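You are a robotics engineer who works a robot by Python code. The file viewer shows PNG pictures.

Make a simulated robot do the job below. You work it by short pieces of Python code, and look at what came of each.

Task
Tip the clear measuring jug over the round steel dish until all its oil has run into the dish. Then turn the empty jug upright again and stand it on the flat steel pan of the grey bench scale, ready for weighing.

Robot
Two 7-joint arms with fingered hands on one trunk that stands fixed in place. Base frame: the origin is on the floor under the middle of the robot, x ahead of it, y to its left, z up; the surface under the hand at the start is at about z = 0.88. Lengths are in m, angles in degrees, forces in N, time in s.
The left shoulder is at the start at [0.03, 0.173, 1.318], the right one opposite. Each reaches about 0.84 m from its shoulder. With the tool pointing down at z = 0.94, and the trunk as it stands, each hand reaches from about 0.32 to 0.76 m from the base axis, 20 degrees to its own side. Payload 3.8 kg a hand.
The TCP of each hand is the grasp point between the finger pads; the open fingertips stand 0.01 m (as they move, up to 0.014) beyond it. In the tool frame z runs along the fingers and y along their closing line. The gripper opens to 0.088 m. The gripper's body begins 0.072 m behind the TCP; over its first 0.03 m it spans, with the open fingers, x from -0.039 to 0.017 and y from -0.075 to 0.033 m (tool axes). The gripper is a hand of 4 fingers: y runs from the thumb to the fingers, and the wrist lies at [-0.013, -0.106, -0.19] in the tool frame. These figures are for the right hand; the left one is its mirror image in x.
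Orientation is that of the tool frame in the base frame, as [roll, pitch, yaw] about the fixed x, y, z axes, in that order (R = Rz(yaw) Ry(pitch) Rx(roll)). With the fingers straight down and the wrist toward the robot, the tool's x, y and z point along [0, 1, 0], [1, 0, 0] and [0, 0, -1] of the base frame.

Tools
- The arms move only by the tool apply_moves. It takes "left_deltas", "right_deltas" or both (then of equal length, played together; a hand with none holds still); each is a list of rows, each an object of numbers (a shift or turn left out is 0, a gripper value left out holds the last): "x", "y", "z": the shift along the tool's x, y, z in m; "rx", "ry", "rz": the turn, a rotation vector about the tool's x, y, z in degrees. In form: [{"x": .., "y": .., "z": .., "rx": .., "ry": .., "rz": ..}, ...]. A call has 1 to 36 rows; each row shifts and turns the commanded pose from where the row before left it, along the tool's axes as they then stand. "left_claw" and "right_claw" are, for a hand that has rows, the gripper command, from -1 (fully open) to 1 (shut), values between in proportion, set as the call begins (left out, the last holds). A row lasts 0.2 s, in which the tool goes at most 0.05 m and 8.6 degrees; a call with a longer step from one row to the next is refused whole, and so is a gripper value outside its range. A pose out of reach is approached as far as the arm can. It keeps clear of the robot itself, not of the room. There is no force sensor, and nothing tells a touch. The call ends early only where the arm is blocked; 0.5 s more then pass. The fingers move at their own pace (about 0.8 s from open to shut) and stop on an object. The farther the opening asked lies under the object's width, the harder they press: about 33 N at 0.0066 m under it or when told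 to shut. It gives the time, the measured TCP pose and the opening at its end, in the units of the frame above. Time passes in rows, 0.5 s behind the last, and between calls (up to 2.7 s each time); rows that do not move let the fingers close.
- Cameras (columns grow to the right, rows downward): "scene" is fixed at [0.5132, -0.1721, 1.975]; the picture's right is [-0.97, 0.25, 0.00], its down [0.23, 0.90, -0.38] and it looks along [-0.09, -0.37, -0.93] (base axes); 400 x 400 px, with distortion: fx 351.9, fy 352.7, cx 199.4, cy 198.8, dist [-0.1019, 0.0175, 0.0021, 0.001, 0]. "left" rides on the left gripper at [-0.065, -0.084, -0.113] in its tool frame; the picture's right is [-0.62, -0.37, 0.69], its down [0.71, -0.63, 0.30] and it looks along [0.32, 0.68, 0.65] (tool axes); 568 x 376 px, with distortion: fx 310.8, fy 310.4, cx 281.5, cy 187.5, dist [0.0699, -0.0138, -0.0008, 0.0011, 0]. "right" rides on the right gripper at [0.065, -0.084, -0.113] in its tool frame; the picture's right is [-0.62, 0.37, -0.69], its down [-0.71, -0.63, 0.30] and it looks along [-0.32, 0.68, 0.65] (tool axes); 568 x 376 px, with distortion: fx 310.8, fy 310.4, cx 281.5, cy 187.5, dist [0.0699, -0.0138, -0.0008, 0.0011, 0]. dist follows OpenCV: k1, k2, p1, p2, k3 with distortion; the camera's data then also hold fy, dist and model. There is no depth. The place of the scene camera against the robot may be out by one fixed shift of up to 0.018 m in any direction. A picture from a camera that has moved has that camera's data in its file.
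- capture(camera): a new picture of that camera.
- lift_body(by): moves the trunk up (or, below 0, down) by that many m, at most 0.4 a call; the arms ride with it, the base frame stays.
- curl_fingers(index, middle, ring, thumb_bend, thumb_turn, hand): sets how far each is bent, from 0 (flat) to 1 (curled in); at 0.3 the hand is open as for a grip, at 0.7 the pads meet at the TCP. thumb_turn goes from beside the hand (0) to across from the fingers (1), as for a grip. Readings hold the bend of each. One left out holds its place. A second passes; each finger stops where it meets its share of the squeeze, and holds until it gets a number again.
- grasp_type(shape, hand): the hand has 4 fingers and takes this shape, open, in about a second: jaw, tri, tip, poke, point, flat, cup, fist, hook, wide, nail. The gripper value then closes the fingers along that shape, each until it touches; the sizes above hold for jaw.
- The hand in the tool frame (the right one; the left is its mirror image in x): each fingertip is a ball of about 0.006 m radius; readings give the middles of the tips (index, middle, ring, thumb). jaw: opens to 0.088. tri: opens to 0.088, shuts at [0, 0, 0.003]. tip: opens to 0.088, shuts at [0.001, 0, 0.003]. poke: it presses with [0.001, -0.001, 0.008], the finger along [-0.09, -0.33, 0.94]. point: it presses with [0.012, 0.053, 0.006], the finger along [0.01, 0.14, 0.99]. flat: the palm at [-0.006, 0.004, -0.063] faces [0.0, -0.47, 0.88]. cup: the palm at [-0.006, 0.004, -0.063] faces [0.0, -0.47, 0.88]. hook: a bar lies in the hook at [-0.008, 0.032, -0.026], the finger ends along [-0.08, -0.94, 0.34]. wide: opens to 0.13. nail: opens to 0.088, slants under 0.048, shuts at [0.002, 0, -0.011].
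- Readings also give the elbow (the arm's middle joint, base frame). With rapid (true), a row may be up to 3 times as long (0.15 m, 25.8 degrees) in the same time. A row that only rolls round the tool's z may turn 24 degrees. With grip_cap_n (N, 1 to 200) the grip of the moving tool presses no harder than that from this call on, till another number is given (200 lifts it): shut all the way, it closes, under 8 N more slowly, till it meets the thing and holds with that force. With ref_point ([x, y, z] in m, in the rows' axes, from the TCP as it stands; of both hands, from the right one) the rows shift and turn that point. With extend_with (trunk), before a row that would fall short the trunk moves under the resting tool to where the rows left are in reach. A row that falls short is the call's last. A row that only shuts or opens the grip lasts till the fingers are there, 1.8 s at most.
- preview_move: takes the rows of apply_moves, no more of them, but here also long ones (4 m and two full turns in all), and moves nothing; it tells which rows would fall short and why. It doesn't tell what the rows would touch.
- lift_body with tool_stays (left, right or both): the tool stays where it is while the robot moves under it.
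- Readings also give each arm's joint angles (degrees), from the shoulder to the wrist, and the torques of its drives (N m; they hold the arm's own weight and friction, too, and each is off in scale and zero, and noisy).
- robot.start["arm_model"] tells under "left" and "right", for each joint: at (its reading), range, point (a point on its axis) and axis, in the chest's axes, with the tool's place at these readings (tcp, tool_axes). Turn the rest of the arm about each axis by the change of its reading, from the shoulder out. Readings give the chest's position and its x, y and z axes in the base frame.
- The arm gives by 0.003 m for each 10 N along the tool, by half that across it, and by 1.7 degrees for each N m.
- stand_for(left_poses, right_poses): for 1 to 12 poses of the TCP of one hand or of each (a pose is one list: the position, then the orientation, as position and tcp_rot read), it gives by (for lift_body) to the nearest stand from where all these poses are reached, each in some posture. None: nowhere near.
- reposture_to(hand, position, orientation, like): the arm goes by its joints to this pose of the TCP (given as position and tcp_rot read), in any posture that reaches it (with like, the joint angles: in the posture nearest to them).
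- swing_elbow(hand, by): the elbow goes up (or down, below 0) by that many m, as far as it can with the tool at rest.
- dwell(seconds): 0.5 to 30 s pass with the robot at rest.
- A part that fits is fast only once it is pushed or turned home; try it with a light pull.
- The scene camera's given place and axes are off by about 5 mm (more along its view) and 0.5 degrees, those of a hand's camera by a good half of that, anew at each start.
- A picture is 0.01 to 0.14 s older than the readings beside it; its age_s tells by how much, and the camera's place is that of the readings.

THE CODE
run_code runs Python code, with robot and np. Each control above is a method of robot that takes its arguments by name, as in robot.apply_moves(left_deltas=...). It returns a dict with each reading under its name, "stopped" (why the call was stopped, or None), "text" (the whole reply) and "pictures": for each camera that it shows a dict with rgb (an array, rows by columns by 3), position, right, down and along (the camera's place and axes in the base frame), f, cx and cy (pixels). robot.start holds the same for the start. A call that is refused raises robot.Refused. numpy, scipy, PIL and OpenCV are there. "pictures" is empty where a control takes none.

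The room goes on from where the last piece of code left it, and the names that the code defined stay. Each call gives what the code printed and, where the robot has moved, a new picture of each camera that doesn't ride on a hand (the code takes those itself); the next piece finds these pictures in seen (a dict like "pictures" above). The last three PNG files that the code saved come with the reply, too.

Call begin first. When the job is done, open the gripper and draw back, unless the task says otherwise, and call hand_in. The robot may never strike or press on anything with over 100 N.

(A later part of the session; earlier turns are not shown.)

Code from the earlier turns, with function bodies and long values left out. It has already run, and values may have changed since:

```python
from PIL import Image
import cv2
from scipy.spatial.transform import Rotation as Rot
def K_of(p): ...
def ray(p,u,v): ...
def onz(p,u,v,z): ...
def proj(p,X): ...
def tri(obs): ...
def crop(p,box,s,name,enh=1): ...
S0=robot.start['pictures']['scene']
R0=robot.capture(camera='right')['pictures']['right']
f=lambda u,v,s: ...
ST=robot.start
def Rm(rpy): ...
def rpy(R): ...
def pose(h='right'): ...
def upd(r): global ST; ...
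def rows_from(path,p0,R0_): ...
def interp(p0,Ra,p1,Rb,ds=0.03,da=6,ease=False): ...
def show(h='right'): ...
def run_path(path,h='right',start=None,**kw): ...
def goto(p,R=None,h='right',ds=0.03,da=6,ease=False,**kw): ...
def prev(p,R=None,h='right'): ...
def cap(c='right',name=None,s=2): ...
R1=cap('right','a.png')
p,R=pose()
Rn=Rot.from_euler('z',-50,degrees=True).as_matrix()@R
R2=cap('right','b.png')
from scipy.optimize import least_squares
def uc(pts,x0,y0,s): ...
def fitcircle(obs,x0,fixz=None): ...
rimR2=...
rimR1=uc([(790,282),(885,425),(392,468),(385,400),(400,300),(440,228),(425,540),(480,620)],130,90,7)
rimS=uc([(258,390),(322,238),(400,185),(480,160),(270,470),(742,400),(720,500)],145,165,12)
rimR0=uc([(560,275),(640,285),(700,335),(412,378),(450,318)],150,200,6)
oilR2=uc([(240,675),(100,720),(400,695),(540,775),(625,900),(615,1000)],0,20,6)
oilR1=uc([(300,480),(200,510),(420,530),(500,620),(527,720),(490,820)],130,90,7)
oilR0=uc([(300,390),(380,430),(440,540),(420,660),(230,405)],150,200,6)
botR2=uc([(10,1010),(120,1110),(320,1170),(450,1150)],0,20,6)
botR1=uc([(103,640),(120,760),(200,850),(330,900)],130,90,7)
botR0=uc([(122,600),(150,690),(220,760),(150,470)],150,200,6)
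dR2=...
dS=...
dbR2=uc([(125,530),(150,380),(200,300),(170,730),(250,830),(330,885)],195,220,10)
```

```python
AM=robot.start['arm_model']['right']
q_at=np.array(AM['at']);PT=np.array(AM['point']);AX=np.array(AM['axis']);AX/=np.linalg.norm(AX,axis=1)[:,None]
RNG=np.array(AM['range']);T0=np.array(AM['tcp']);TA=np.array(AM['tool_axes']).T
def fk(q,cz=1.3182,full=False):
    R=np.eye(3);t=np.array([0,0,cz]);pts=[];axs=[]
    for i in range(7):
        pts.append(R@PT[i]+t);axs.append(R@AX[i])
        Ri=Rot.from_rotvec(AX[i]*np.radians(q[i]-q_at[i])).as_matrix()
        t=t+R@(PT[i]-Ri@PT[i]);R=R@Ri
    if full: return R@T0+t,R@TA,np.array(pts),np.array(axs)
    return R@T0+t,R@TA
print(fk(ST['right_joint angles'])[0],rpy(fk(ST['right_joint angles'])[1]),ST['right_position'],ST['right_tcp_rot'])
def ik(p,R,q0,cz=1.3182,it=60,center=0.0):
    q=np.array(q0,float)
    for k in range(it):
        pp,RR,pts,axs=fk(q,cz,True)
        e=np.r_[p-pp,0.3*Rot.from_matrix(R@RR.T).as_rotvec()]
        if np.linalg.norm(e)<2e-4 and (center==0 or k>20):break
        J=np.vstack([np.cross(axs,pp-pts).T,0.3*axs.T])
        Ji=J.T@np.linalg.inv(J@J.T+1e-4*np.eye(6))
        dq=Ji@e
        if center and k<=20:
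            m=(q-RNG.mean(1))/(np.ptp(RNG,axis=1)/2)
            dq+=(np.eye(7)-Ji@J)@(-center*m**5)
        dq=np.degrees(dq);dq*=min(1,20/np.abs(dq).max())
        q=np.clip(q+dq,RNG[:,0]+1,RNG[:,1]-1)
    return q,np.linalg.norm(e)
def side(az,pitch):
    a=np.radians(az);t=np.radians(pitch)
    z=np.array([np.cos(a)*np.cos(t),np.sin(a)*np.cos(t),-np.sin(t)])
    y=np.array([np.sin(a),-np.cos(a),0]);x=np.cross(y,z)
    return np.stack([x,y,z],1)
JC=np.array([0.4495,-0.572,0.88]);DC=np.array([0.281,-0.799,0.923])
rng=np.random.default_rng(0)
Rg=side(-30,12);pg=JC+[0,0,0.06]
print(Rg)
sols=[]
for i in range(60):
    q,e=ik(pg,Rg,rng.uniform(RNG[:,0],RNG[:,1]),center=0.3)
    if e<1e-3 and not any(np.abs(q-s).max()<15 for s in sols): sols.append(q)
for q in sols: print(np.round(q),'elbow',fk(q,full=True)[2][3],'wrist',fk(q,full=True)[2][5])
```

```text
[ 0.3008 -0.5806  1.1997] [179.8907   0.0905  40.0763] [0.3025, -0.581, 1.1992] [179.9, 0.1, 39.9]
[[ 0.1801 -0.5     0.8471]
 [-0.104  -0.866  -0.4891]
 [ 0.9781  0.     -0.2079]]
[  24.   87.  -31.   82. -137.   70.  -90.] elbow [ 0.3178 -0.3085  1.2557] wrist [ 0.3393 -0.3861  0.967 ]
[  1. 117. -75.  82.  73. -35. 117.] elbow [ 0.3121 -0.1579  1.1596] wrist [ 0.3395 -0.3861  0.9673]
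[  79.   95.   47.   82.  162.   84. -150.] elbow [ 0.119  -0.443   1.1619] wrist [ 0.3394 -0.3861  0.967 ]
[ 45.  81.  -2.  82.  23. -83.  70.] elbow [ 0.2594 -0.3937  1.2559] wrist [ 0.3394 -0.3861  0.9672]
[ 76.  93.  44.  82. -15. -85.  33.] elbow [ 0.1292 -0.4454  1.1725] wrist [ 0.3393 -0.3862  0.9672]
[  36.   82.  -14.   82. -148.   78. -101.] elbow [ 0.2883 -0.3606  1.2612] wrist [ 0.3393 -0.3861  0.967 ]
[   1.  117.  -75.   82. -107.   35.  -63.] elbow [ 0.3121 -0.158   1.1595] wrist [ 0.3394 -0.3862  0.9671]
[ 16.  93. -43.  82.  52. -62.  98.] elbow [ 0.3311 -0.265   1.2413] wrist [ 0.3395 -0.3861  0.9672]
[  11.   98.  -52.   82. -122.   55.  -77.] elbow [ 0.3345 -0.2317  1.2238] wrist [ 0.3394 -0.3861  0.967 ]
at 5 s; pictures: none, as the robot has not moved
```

```python
SPAZ=206.
LIP=np.array([JC[0]+0.071*np.cos(np.radians(SPAZ)),JC[1]+0.071*np.sin(np.radians(SPAZ)),1.023])
def Rz(a): return Rot.from_euler('z',a,degrees=True).as_matrix()
def pourpose(lip,tilt,dyaw,pg,Rg):
    az=np.radians(SPAZ+dyaw);s=np.array([np.cos(az),np.sin(az),0]);ax=np.cross([0,0,1],s)
    Q=Rot.from_rotvec(ax*np.radians(tilt)).as_matrix()@Rz(dyaw)
    return np.array(lip)+Q@(pg-LIP),Q@Rg
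def seq(az,pitch,dyaw,saz):
    Rg=side(az,pitch);pg=JC+[0,0,0.06]
    L=[('pre',pg-0.12*Rg[:,2],Rg),('grasp',pg,Rg),('lift',pg+[0,0,.06],Rg)]
    for t,z in [(0,1.09),(30,1.05),(60,0.99),(80,.96),(100,.955),(125,.955)]:
        L.append(('t%d'%t,*pourpose([DC[0],DC[1],z],t,dyaw,pg,Rg)))
    return L,[('up',pg+[0,0,.14],Rg),('scale',np.array([.66,-.37,1.02]),side(saz,pitch))]
for cz in [1.318,1.17,1.08]:
  for q0 in [[40,90,0,80,-150,40,-100],[40,90,0,80,30,-40,80]]:
    print('cz',cz)
    L,L2=seq(-30,12,0,-15);q=q0
    for n,p,R in L+L2:
        if n=='up':q=ql
        q,e=ik(p,R,q,cz,center=0.3)
        if n=='lift':ql=q
        pts=fk(q,cz,True)[2]
        print(' ',n,np.round(q),round(e,4),'el',pts[3].round(2),'wr',pts[5].round(3))
```

```text
cz 1.318
  pre [   8.   93.  -43.  109. -129.   75.  -63.] 0.0001 el [ 0.34 -0.22  1.25] wr [ 0.238 -0.327  0.992]
  grasp [  13.   96.  -49.   82. -124.   58.  -79.] 0.0 el [ 0.33 -0.24  1.23] wr [ 0.339 -0.386  0.967]
  lift [   6.   90.  -53.   94. -128.   55.  -73.] 0.0001 el [ 0.35 -0.22  1.28] wr [ 0.339 -0.386  1.027]
  t0 [  32.   94.  -73.   74. -149.   47.  -50.] 0.0001 el [ 0.28 -0.35  1.22] wr [ 0.235 -0.582  1.034]
  t30 [  30.   97.  -74.   73. -150.   48.  -18.] 0.0001 el [ 0.29 -0.34  1.21] wr [ 0.253 -0.573  1.028]
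  t60 [  32.  101.  -77.   68. -148.   51.   13.] 0.0001 el [ 0.28 -0.33  1.19] wr [ 0.254 -0.572  1.008]
  t80 [  33.  103.  -79.   67. -146.   54.   34.] 0.0001 el [ 0.27 -0.33  1.18] wr [ 0.244 -0.577  1.003]
  t100 [  33.  103.  -82.   71. -146.   59.   57.] 0.0001 el [ 0.27 -0.34  1.18] wr [ 0.228 -0.585  1.017]
  t125 [  35.  102.  -84.   73. -144.   64.   84.] 0.0001 el [ 0.27 -0.35  1.18] wr [ 0.2   -0.599  1.031]
  up [  -1.   80.  -58.  106. -134.   53.  -70.] 0.0001 el [ 0.35 -0.21  1.35] wr [ 0.339 -0.386  1.107]
  scale [ -11.   94.  -47.   70. -106.   48. -106.] 0.0 el [ 0.35 -0.12  1.28] wr [ 0.505 -0.219  1.047]
cz 1.318
  pre [ 26.  81. -25. 109.  38. -91. 101.] 0.0001 el [ 0.31 -0.33  1.28] wr [ 0.238 -0.327  0.992]
  grasp [ 29.  84. -24.  82.  39. -73.  86.] 0.0 el [ 0.31 -0.33  1.26] wr [ 0.339 -0.386  0.967]
  lift [ 24.  75. -27.  94.  39. -73.  88.] 0.0 el [ 0.32 -0.33  1.32] wr [ 0.339 -0.386  1.027]
  t0 [ 50.  72. -29.  74.  13. -59.  95.] 0.0 el [ 0.22 -0.44  1.3 ] wr [ 0.235 -0.582  1.034]
  t30 [ 62.  70.  -5.  73.  -1. -60. 109.] 0.0 el [ 0.17 -0.46  1.3 ] wr [ 0.253 -0.573  1.028]
  t60 [ 78.  76.  24.  68. -21. -58. 122.] 0.0 el [ 0.11 -0.48  1.25] wr [ 0.254 -0.572  1.009]
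  t80 [ 90.  84.  46.  67. -37. -52. 131.] 0.0001 el [ 0.06 -0.48  1.22] wr [ 0.244 -0.577  1.003]
  t100 [ 99.  91.  64.  71. -50. -45. 142.] 0.0001 el [ 0.01 -0.47  1.19] wr [ 0.228 -0.585  1.018]
  t125 [107. 101.  83.  73. -65. -34. 160.] 0.0 el [-0.03 -0.44  1.15] wr [ 0.2   -0.599  1.031]
  up [ 17.  63. -31. 106.  38. -71.  88.] 0.0 el [ 0.31 -0.31  1.4 ] wr [ 0.339 -0.386  1.107]
  scale [  4.  84. -20.  70.  53. -65.  63.] 0.0 el [ 0.35 -0.21  1.3 ] wr [ 0.506 -0.219  1.047]
cz 1.17
  pre [   1.   66.  -46.  133. -141.   78.  -68.] 0.0002 el [ 0.33 -0.24  1.26] wr [ 0.238 -0.327  0.992]
  grasp [  -0.   76.  -55.  107. -136.   55.  -73.] 0.0001 el [ 0.35 -0.22  1.22] wr [ 0.339 -0.386  0.967]
  lift [  -6.   68.  -59.  113. -140.   53.  -75.] 0.0001 el [ 0.34 -0.21  1.27] wr [ 0.339 -0.386  1.027]
  t0 [  22.   74.  -75.   94. -163.   50.  -44.] 0.038 el [ 0.31 -0.34  1.2 ] wr [ 0.234 -0.581  1.034]
  t30 [  18.   84.  -84.   93. -163.   50.   -1.] 0.0454 el [ 0.32 -0.31  1.15] wr [ 0.252 -0.572  1.028]
  t60 [  19.   96.  -93.   91. -163.   52.   40.] 0.0157 el [ 0.32 -0.29  1.09] wr [ 0.254 -0.572  1.008]
  t80 [  21.   94.  -91.   91. -163.   57.   56.] 0.0012 el [ 0.32 -0.3   1.1 ] wr [ 0.244 -0.577  1.003]
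  t100 [  22.   94.  -93.   92. -162.   61.   77.] 0.0002 el [ 0.31 -0.31  1.1 ] wr [ 0.228 -0.585  1.017]
  t125 [  25.   93.  -95.   93. -159.   65.  103.] 0.0002 el [ 0.31 -0.33  1.1 ] wr [ 0.2   -0.599  1.031]
  up [ -11.   51.  -61.  118. -143.   51.  -86.] 0.0001 el [ 0.29 -0.22  1.35] wr [ 0.339 -0.386  1.107]
  scale [ -25.   78.  -58.   89. -109.   38. -105.] 0.0 el [ 0.33 -0.09  1.25] wr [ 0.506 -0.219  1.047]
cz 1.17
  pre [ 19.  54. -27. 133.  33. -91.  95.] 0.0001 el [ 0.29 -0.33  1.29] wr [ 0.238 -0.327  0.992]
  grasp [ 18.  60. -29. 107.  37. -72.  86.] 0.0 el [ 0.31 -0.32  1.26] wr [ 0.339 -0.386  0.967]
  lift [ 12.  51. -33. 113.  37. -68.  84.] 0.0 el [ 0.29 -0.31  1.31] wr [ 0.339 -0.386  1.027]
  t0 [ 42.  49. -33.  93.   7. -55.  95.] 0.0 el [ 0.21 -0.42  1.28] wr [ 0.235 -0.582  1.034]
  t30 [ 57.  46.  -8.  93.   1. -56. 109.] 0.0 el [ 0.17 -0.44  1.28] wr [ 0.253 -0.573  1.028]
  t60 [ 78.  51.  23.  91. -10. -57. 121.] 0.0 el [ 0.1  -0.48  1.25] wr [ 0.254 -0.573  1.008]
  t80 [ 94.  60.  48.  91. -20. -54. 125.] 0.0 el [ 0.03 -0.5   1.2 ] wr [ 0.244 -0.577  1.003]
  t100 [107.  73.  71.  92. -27. -46. 126.] 0.0001 el [-0.03 -0.49  1.14] wr [ 0.228 -0.585  1.017]
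  t125 [113.  92.  95.  93. -29. -33. 125.] 0.0001 el [-0.06 -0.46  1.05] wr [ 0.2   -0.599  1.031]
  up [  5.  38. -38. 118.  37. -62.  76.] 0.0 el [ 0.25 -0.29  1.38] wr [ 0.339 -0.386  1.107]
  scale [ -8.  63. -27.  89.  57. -59.  61.] 0.0 el [ 0.33 -0.19  1.29] wr [ 0.506 -0.219  1.047]
cz 1.08
  pre [   7.   37.  -37.  141. -148.   82.  -91.] 0.0002 el [ 0.24 -0.3   1.29] wr [ 0.238 -0.327  0.992]
  grasp [  -1.   54.  -50.  115. -142.   59.  -88.] 0.0001 el [ 0.3  -0.25  1.23] wr [ 0.339 -0.386  0.967]
  lift [  -9.   46.  -57.  118. -143.   53.  -92.] 0.0001 el [ 0.28 -0.24  1.28] wr [ 0.339 -0.386  1.027]
  t0 [  40.   34.  -31.   99. -163.   48.  -92.] 0.0729 el [ 0.18 -0.4   1.26] wr [ 0.233 -0.579  1.032]
  t30 [  55.   32.   -7.   99. -163.   49.  -74.] 0.0876 el [ 0.14 -0.42  1.26] wr [ 0.252 -0.568  1.025]
  t60 [  39.   38.  -29.  100. -163.   55.  -27.] 0.1266 el [ 0.19 -0.4   1.25] wr [ 0.25  -0.563  1.003]
  t80 [  17.   94. -105.   98. -163.   58.   74.] 0.0681 el [ 0.33 -0.29  1.02] wr [ 0.241 -0.576  1.002]
  t100 [  27.  109. -126.   98. -163.   58.  115.] 0.0294 el [ 0.29 -0.3   0.94] wr [ 0.227 -0.585  1.017]
  t125 [  28.  102. -121.   98. -163.   62.  132.] 0.0112 el [ 0.3  -0.32  0.97] wr [ 0.2   -0.599  1.031]
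  up [ -19.   33.  -64.  119. -140.   47. -106.] 0.0001 el [ 0.22 -0.23  1.34] wr [ 0.339 -0.386  1.107]
  scale [ -32.   68.  -62.   93. -108.   33. -114.] 0.0 el [ 0.31 -0.08  1.23] wr [ 0.506 -0.219  1.047]
cz 1.08
  pre [ 21.  32. -21. 141.  30. -87.  81.] 0.0001 el [ 0.21 -0.34  1.29] wr [ 0.238 -0.327  0.992]
  grasp [ 19.  43. -23. 115.  35. -70.  75.] 0.0 el [ 0.26 -0.33  1.25] wr [ 0.339 -0.386  0.967]
  lift [ 13.  33. -27. 118.  36. -65.  70.] 0.0 el [ 0.23 -0.32  1.3 ] wr [ 0.339 -0.386  1.027]
  t0 [ 41.  34. -29.  98.   5. -47.  87.] 0.0 el [ 0.17 -0.4   1.26] wr [ 0.235 -0.582  1.034]
  t30 [ 54.  33.  -8.  98.   2. -48. 106.] 0.0 el [ 0.14 -0.42  1.26] wr [ 0.253 -0.573  1.028]
  t60 [ 76.  37.  22.  97.  -4. -51. 123.] 0.0 el [ 0.09 -0.45  1.23] wr [ 0.254 -0.572  1.008]
  t80 [ 95.  45.  48.  97. -10. -50. 128.] 0.0 el [ 0.04 -0.48  1.19] wr [ 0.244 -0.577  1.003]
  t100 [110.  60.  75.  98. -14. -45. 124.] 0.0001 el [-0.03 -0.49  1.13] wr [ 0.228 -0.585  1.017]
  t125 [115.  83. 101.  98. -10. -36. 115.] 0.0001 el [-0.07 -0.47  1.02] wr [ 0.2   -0.599  1.031]
  up [  6.  21. -30. 119.  41. -59.  57.] 0.0 el [ 0.17 -0.3   1.34] wr [ 0.339 -0.386  1.107]
  scale [ -8.  50. -21.  93.  57. -60.  49.] 0.0 el [ 0.3  -0.21  1.26] wr [ 0.505 -0.219  1.047]
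at 5 s; pictures: none, as the robot has not moved
```

```python
qn=np.array(ST['right_joint angles'])
Rg=side(-30,12)
pt=np.array([0.37,-0.55,1.22])
q1,e=ik(pt,Rg,[5,70,-50,115,-135,60,-65],center=0.1)
print(q1,e)
CAMT=np.array([0.065,-0.084,-0.113])
for t in np.linspace(0,1,11):
    p,R,pts,_=fk(qn+(q1-qn)*t,full=True)
    print(round(t,1),p.round(3),'cam',(p+R@CAMT).round(3),'wr',pts[5].round(3),'el',pts[3].round(3))
```

```text
[ -11.4243   49.8129  -63.7441  134.2131 -151.3058   63.0165  -75.014 ] 5.47622272932324e-05
0.0 [ 0.301 -0.581  1.2  ] cam [ 0.296 -0.474  1.312] wr [ 0.223 -0.507  1.389] el [ 0.099 -0.328  1.595]
0.1 [ 0.288 -0.587  1.176] cam [ 0.276 -0.462  1.267] wr [ 0.235 -0.494  1.366] el [ 0.121 -0.329  1.588]
0.2 [ 0.276 -0.595  1.162] cam [ 0.248 -0.461  1.235] wr [ 0.245 -0.48   1.344] el [ 0.143 -0.327  1.581]
0.3 [ 0.27  -0.605  1.158] cam [ 0.221 -0.47   1.218] wr [ 0.253 -0.466  1.325] el [ 0.165 -0.322  1.573]
0.4 [ 0.27  -0.612  1.163] cam [ 0.202 -0.485  1.218] wr [ 0.259 -0.45   1.307] el [ 0.186 -0.315  1.565]
0.5 [ 0.278 -0.616  1.172] cam [ 0.195 -0.5    1.233] wr [ 0.262 -0.435  1.292] el [ 0.207 -0.305  1.556]
0.6 [ 0.293 -0.614  1.185] cam [ 0.203 -0.51   1.257] wr [ 0.265 -0.419  1.279] el [ 0.226 -0.292  1.548]
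0.7 [ 0.312 -0.605  1.197] cam [ 0.226 -0.508  1.282] wr [ 0.265 -0.405  1.268] el [ 0.244 -0.278  1.539]
0.8 [ 0.333 -0.59   1.207] cam [ 0.259 -0.493  1.302] wr [ 0.264 -0.39   1.259] el [ 0.26  -0.261  1.529]
0.9 [ 0.353 -0.571  1.215] cam [ 0.296 -0.465  1.312] wr [ 0.262 -0.377  1.252] el [ 0.275 -0.242  1.52 ]
1.0 [ 0.37 -0.55  1.22] cam [ 0.328 -0.429  1.307] wr [ 0.26  -0.364  1.247] el [ 0.287 -0.222  1.509]
at 5 s; pictures: none, as the robot has not moved
```

```python
r=upd(robot.reposture_to(hand='right',position=pt.tolist(),orientation=rpy(Rg).tolist(),like=q1.tolist()));show()
r=upd(robot.grasp_type(shape='wide',hand='right'));show();print(ST['right_fingertips'],ST['right_bend'])
R3=cap('right','a.png')
```

```text
t 9.2 stop None pos [0.3698, -0.5491, 1.2198] rot [178.9, -78.0, -28.8] w 0.0876 
 q [-11.6, 50.0, -63.8, 134.4, -151.2, 63.3, -75.0] tq [-3.7, -8.62, -2.97, -1.8, 0.33, 0.83, 0.13] elbow [0.2908, -0.2208, 1.5088] chest [-0.0001, -0.0012, 1.3189]
t 10.1 stop None pos [0.3697, -0.5492, 1.22] rot [179.4, -78.0, -29.4] w 0.126 
 q [-11.6, 49.9, -63.8, 134.4, -151.2, 63.2, -75.0] tq [-3.88, -8.78, -3.09, -1.31, 0.27, 0.78, 0.09] elbow [0.2908, -0.2208, 1.5088] chest [-0.0002, -0.0012, 1.3189]
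[[0.0048, 0.0683, -0.0094], [-0.0084, 0.0695, -0.011], [-0.0225, 0.068, -0.0119], [-0.0009, -0.0704, -0.0124]] [0.14, 0.16, 0.15, 0.0, 1.0]
at 10 s; pictures: scene, a.png
```

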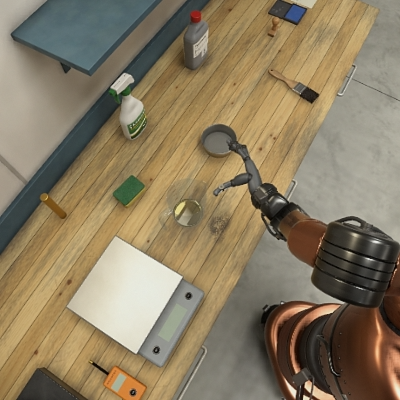

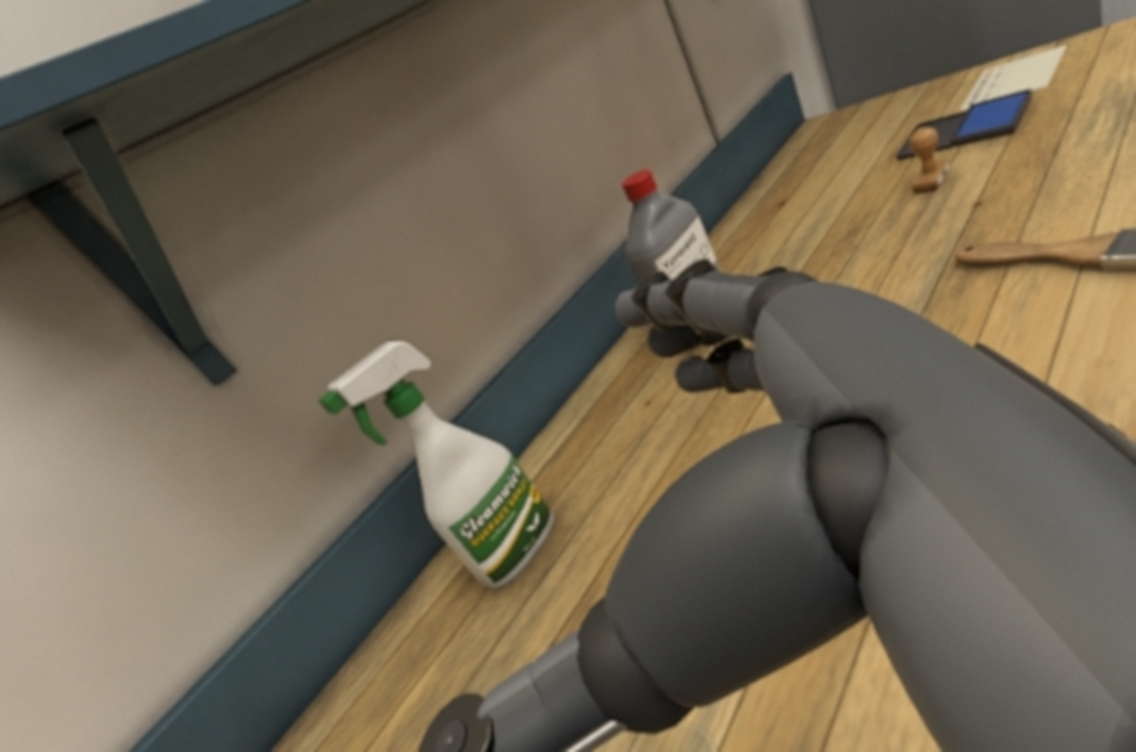

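```python
pg=JC+[0,0,0.06]
pa=pg-0.16*Rg[:,2]+[0,0,0.03]
prev([0.32,-0.505,1.12],Rg)
goto([0.32,-0.505,1.12],Rg)
prev(pa,Rg)
goto(pa,Rg,ds=0.02)
R4=cap('right','a.png')
```

```text
every row is in reach
right fingertips at the last pose, as now bent (base frame): [[0.278, -0.561, 1.127], [0.274, -0.561, 1.113], [0.272, -0.556, 1.1], [0.345, -0.439, 1.122]]
t 11.6 stop None pos [0.3175, -0.5059, 1.1181] rot [-179.1, -77.9, -31.0] w 0.1299 
 q [-0.3, 68.4, -49.3, 138.6, -142.4, 81.0, -60.6] tq [-4.4, -10.65, -2.79, 0.83, 0.52, 0.61, 0.04] elbow [0.3387, -0.2305, 1.4042] chest [-0.0002, -0.0013, 1.319]
every row is in reach
right fingertips at the last pose, as now bent (base frame): [[0.273, -0.549, 1.012], [0.27, -0.549, 0.999], [0.265, -0.546, 0.985], [0.341, -0.426, 1.008]]
t 13.3 stop None pos [0.317, -0.4938, 1.0041] rot [179.7, -78.1, -29.7] w 0.1299 
 q [8.6, 86.5, -39.6, 122.0, -132.5, 84.3, -60.4] tq [-4.05, -11.22, -2.98, 1.74, 0.37, 0.6, 0.1] elbow [0.3428, -0.236, 1.2879] chest [-0.0001, -0.0011, 1.3185]
at 13 s; pictures: scene, a.png
```

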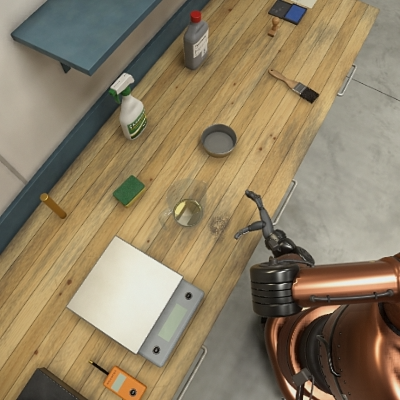

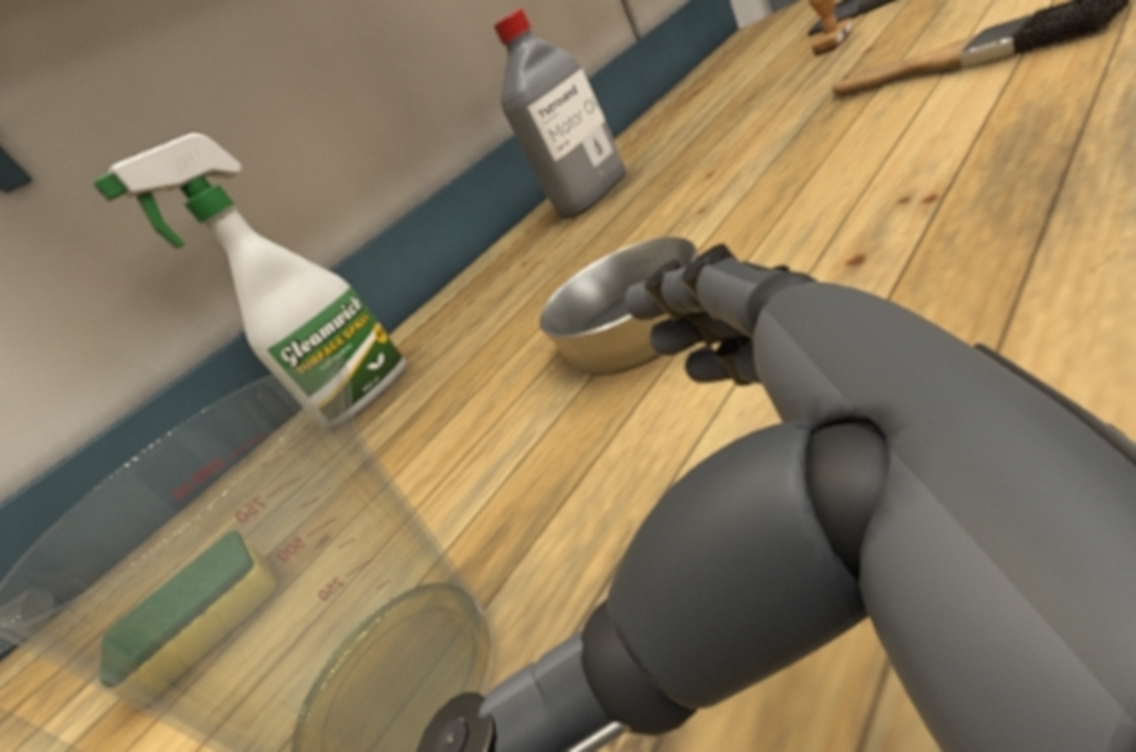

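```python
def circ(c,r,z,n=72):
    a=np.linspace(0,2*np.pi,n);return np.stack([c[0]+r*np.cos(a),c[1]+r*np.sin(a),np.full(n,z)],1)
def overlay(p,curves,name,s=2,box=None,enh=1):
    a=p['rgb'].astype(float)
    if enh!=1: m=a.mean((0,1));a=np.clip((a-m)*enh+m,0,255)
    im=cv2.resize(a.astype(np.uint8),None,fx=s,fy=s,interpolation=cv2.INTER_CUBIC)
    for c in curves:
        c=np.atleast_2d(c);d=(c-p['position']);ok=(d@p['along'])/np.linalg.norm(d,axis=1)>0.55
        if ok.sum()==0: continue
        for u,v in proj(p,c[ok]):
            cv2.circle(im,(int((u+.5)*s),int((v+.5)*s)),1 if len(c)>3 else 4,(255,0,0),-1)
    if box: im=im[box[1]*s:box[3]*s,box[0]*s:box[2]*s]
    Image.fromarray(im).save(name)
model=[circ(JC,.059,1.0255),circ(JC,.0505,.88),circ(DC,.061,.923),circ(DC,.056,.879),LIP]
overlay(R4,model,'a.png')
prev([0.36,0.28,1.25],None,'left')
goto([0.36,0.28,1.25],None,'left')
p,R=pose()
goto([0.32,-0.48,0.99],side(-5,20))
R5=cap('right')
overlay(R5,model,'b.png',enh=1.5)
```

```text
every row is in reach
left fingertips at the last pose, as now bent (base frame): [[0.409, 0.275, 1.248], [0.41, 0.289, 1.247], [0.41, 0.303, 1.25], [0.31, 0.28, 1.249]]
t 16.0 stop None pos [0.3605, 0.2771, 1.2516] rot [180.0, 0.1, 89.9] w 0.0877 
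 q [-123.7, 11.1, -144.4, 139.7, 19.2, 8.5, -43.5] tq [-0.96, 8.88, 1.01, -4.15, -0.05, -0.56, 0.11] elbow [0.0303, 0.2471, 1.6347] chest [0.0002, -0.0002, 1.3173]
t 17.5 stop None pos [0.3203, -0.4797, 0.9912] rot [-179.8, -70.0, -5.4] w 0.1299 
 q [8.8, 96.9, -54.9, 125.4, -156.1, 95.0, -50.3] tq [-3.69, -9.78, -3.75, 1.98, 0.5, 0.51, 0.04] elbow [0.3361, -0.2248, 1.2339] chest [0.0002, -0.0009, 1.3147]
at 17 s; pictures: scene, a.png, b.png
```

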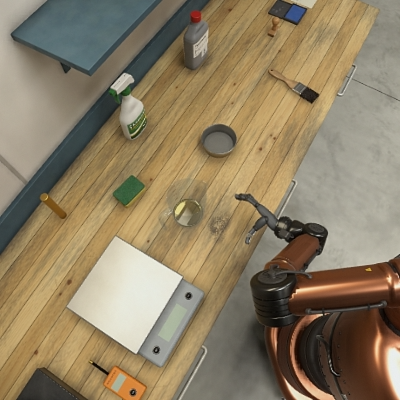

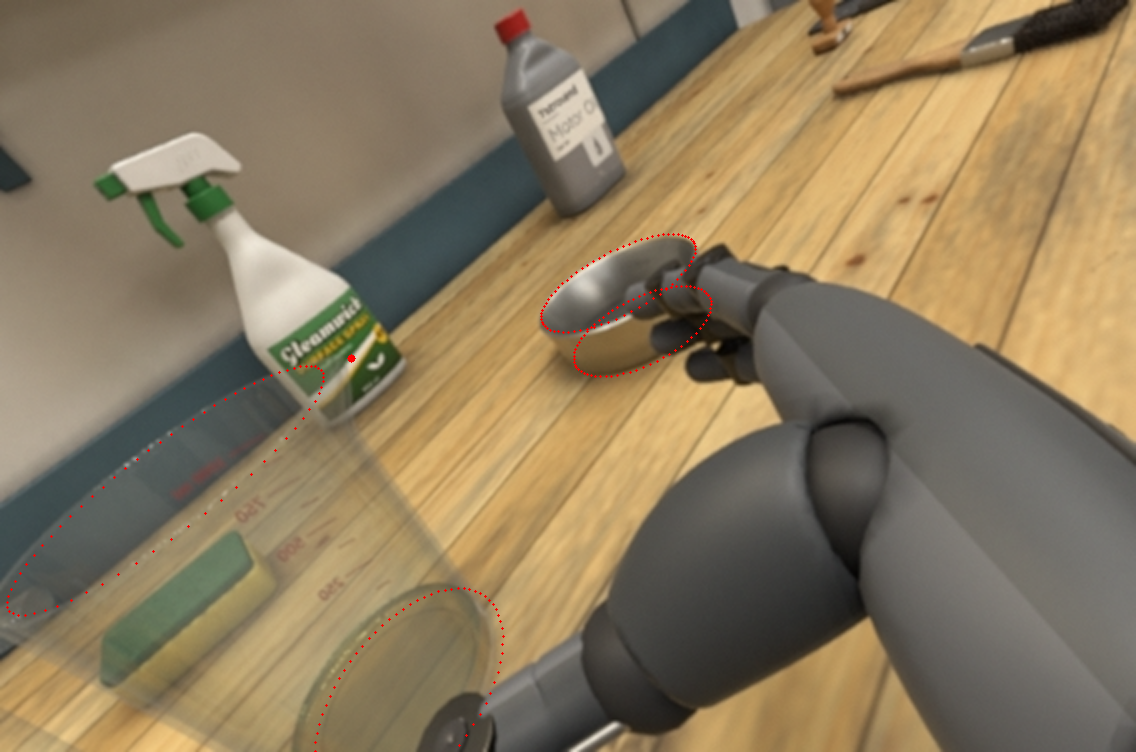

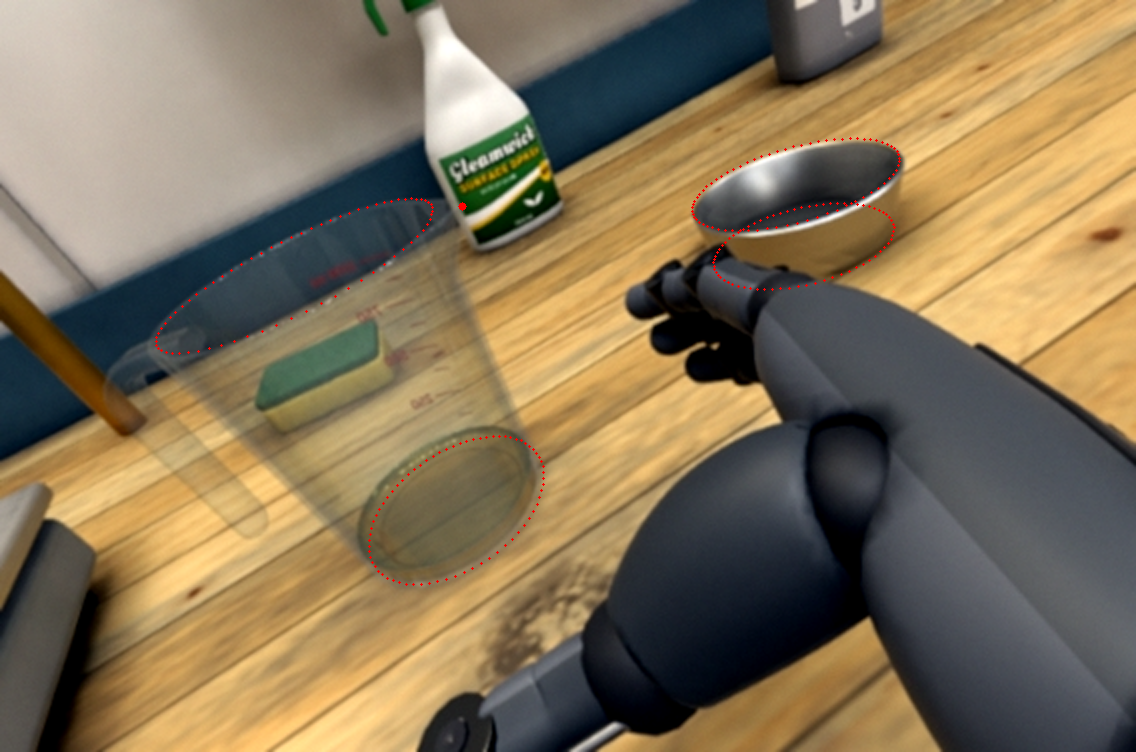

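```python
Rg=side(-30,12)
JC=np.array([0.4505,-0.571,0.88])
pg=JC+[0,0,0.058]
hz=np.array([np.cos(np.radians(-30)),np.sin(np.radians(-30)),0])
goto(pg-0.12*hz+[0,0,0.02],Rg,ds=0.015,da=4)
R6=cap('right')
S=cap('scene')
p,R=pose()
tips=np.array(ST['right_fingertips'])@R.T+p
overlay(S,[circ(p,.054,p[2])]+[t for t in tips],'a.png',s=8,box=(150,160,290,270))
overlay(R6,[circ(JC,.059,1.0255),circ(JC,.0505,.88),circ(p,.054,p[2])]+[t for t in tips],'b.png',enh=1.3)
```

```text
t 19.8 stop None pos [0.345, -0.5101, 0.958] rot [179.8, -78.1, -29.3] w 0.1299 
 q [9.6, 93.5, -41.9, 108.9, -130.0, 77.1, -63.4] tq [-4.3, -11.33, -3.32, 1.62, 0.39, 0.72, 0.11] elbow [0.3446, -0.2291, 1.2467] chest [0.0003, -0.0007, 1.3147]
at 20 s; pictures: scene, a.png, b.png
```

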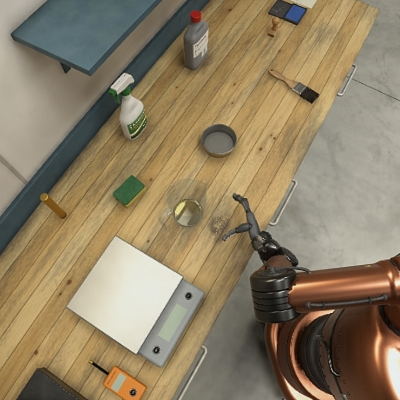

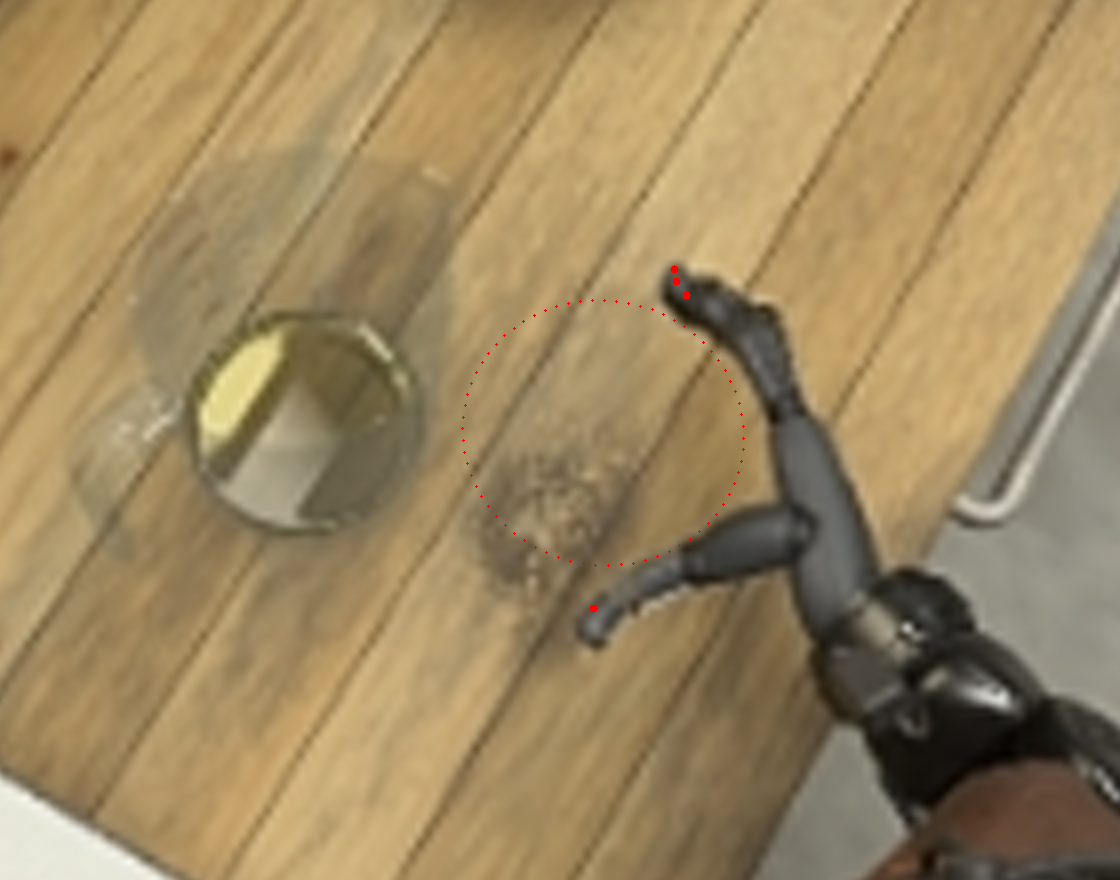

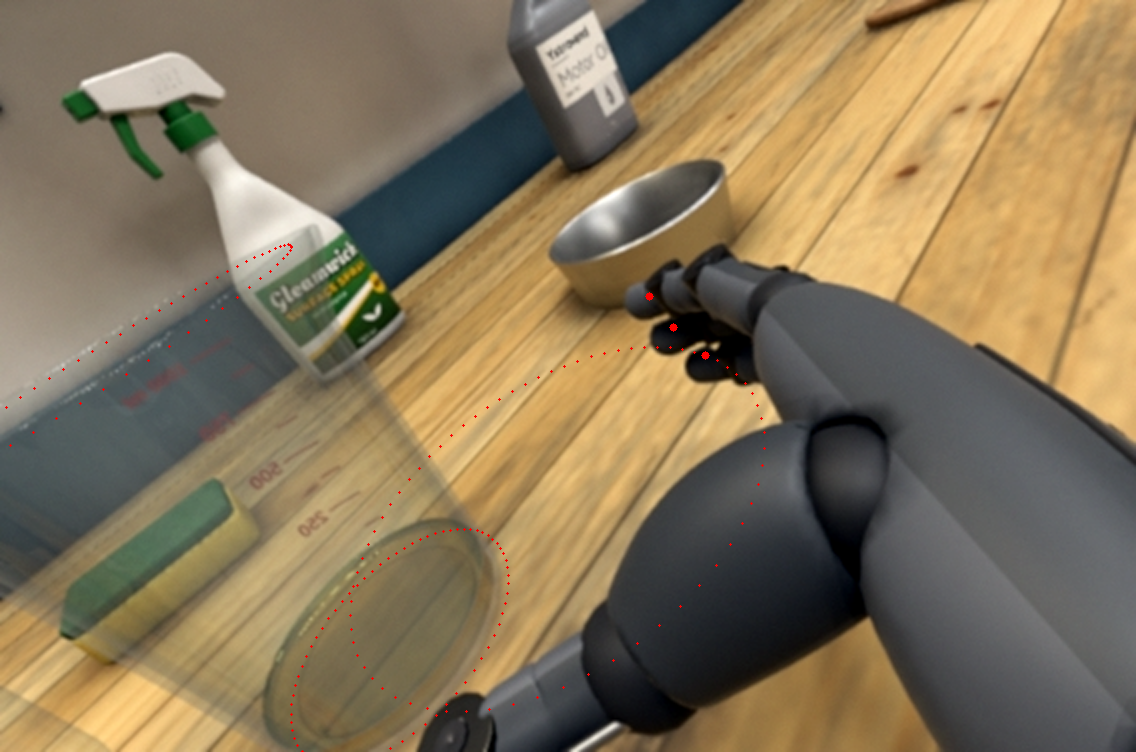

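```python
crop(R5,(40,80,290,300),5,'a.png',2.0)
crop(R6,(0,100,290,376),4,'b.png',2.0)
crop(R6,(260,70,400,210),8,'c.png',1.3)
print(ST['right_fingertips'])
```

```text
[[0.0048, 0.0692, -0.0127], [-0.0088, 0.0706, -0.0118], [-0.0227, 0.0716, -0.0142], [0.0007, -0.0709, -0.0136]]
at 20 s; pictures: a.png, b.png, c.png
```

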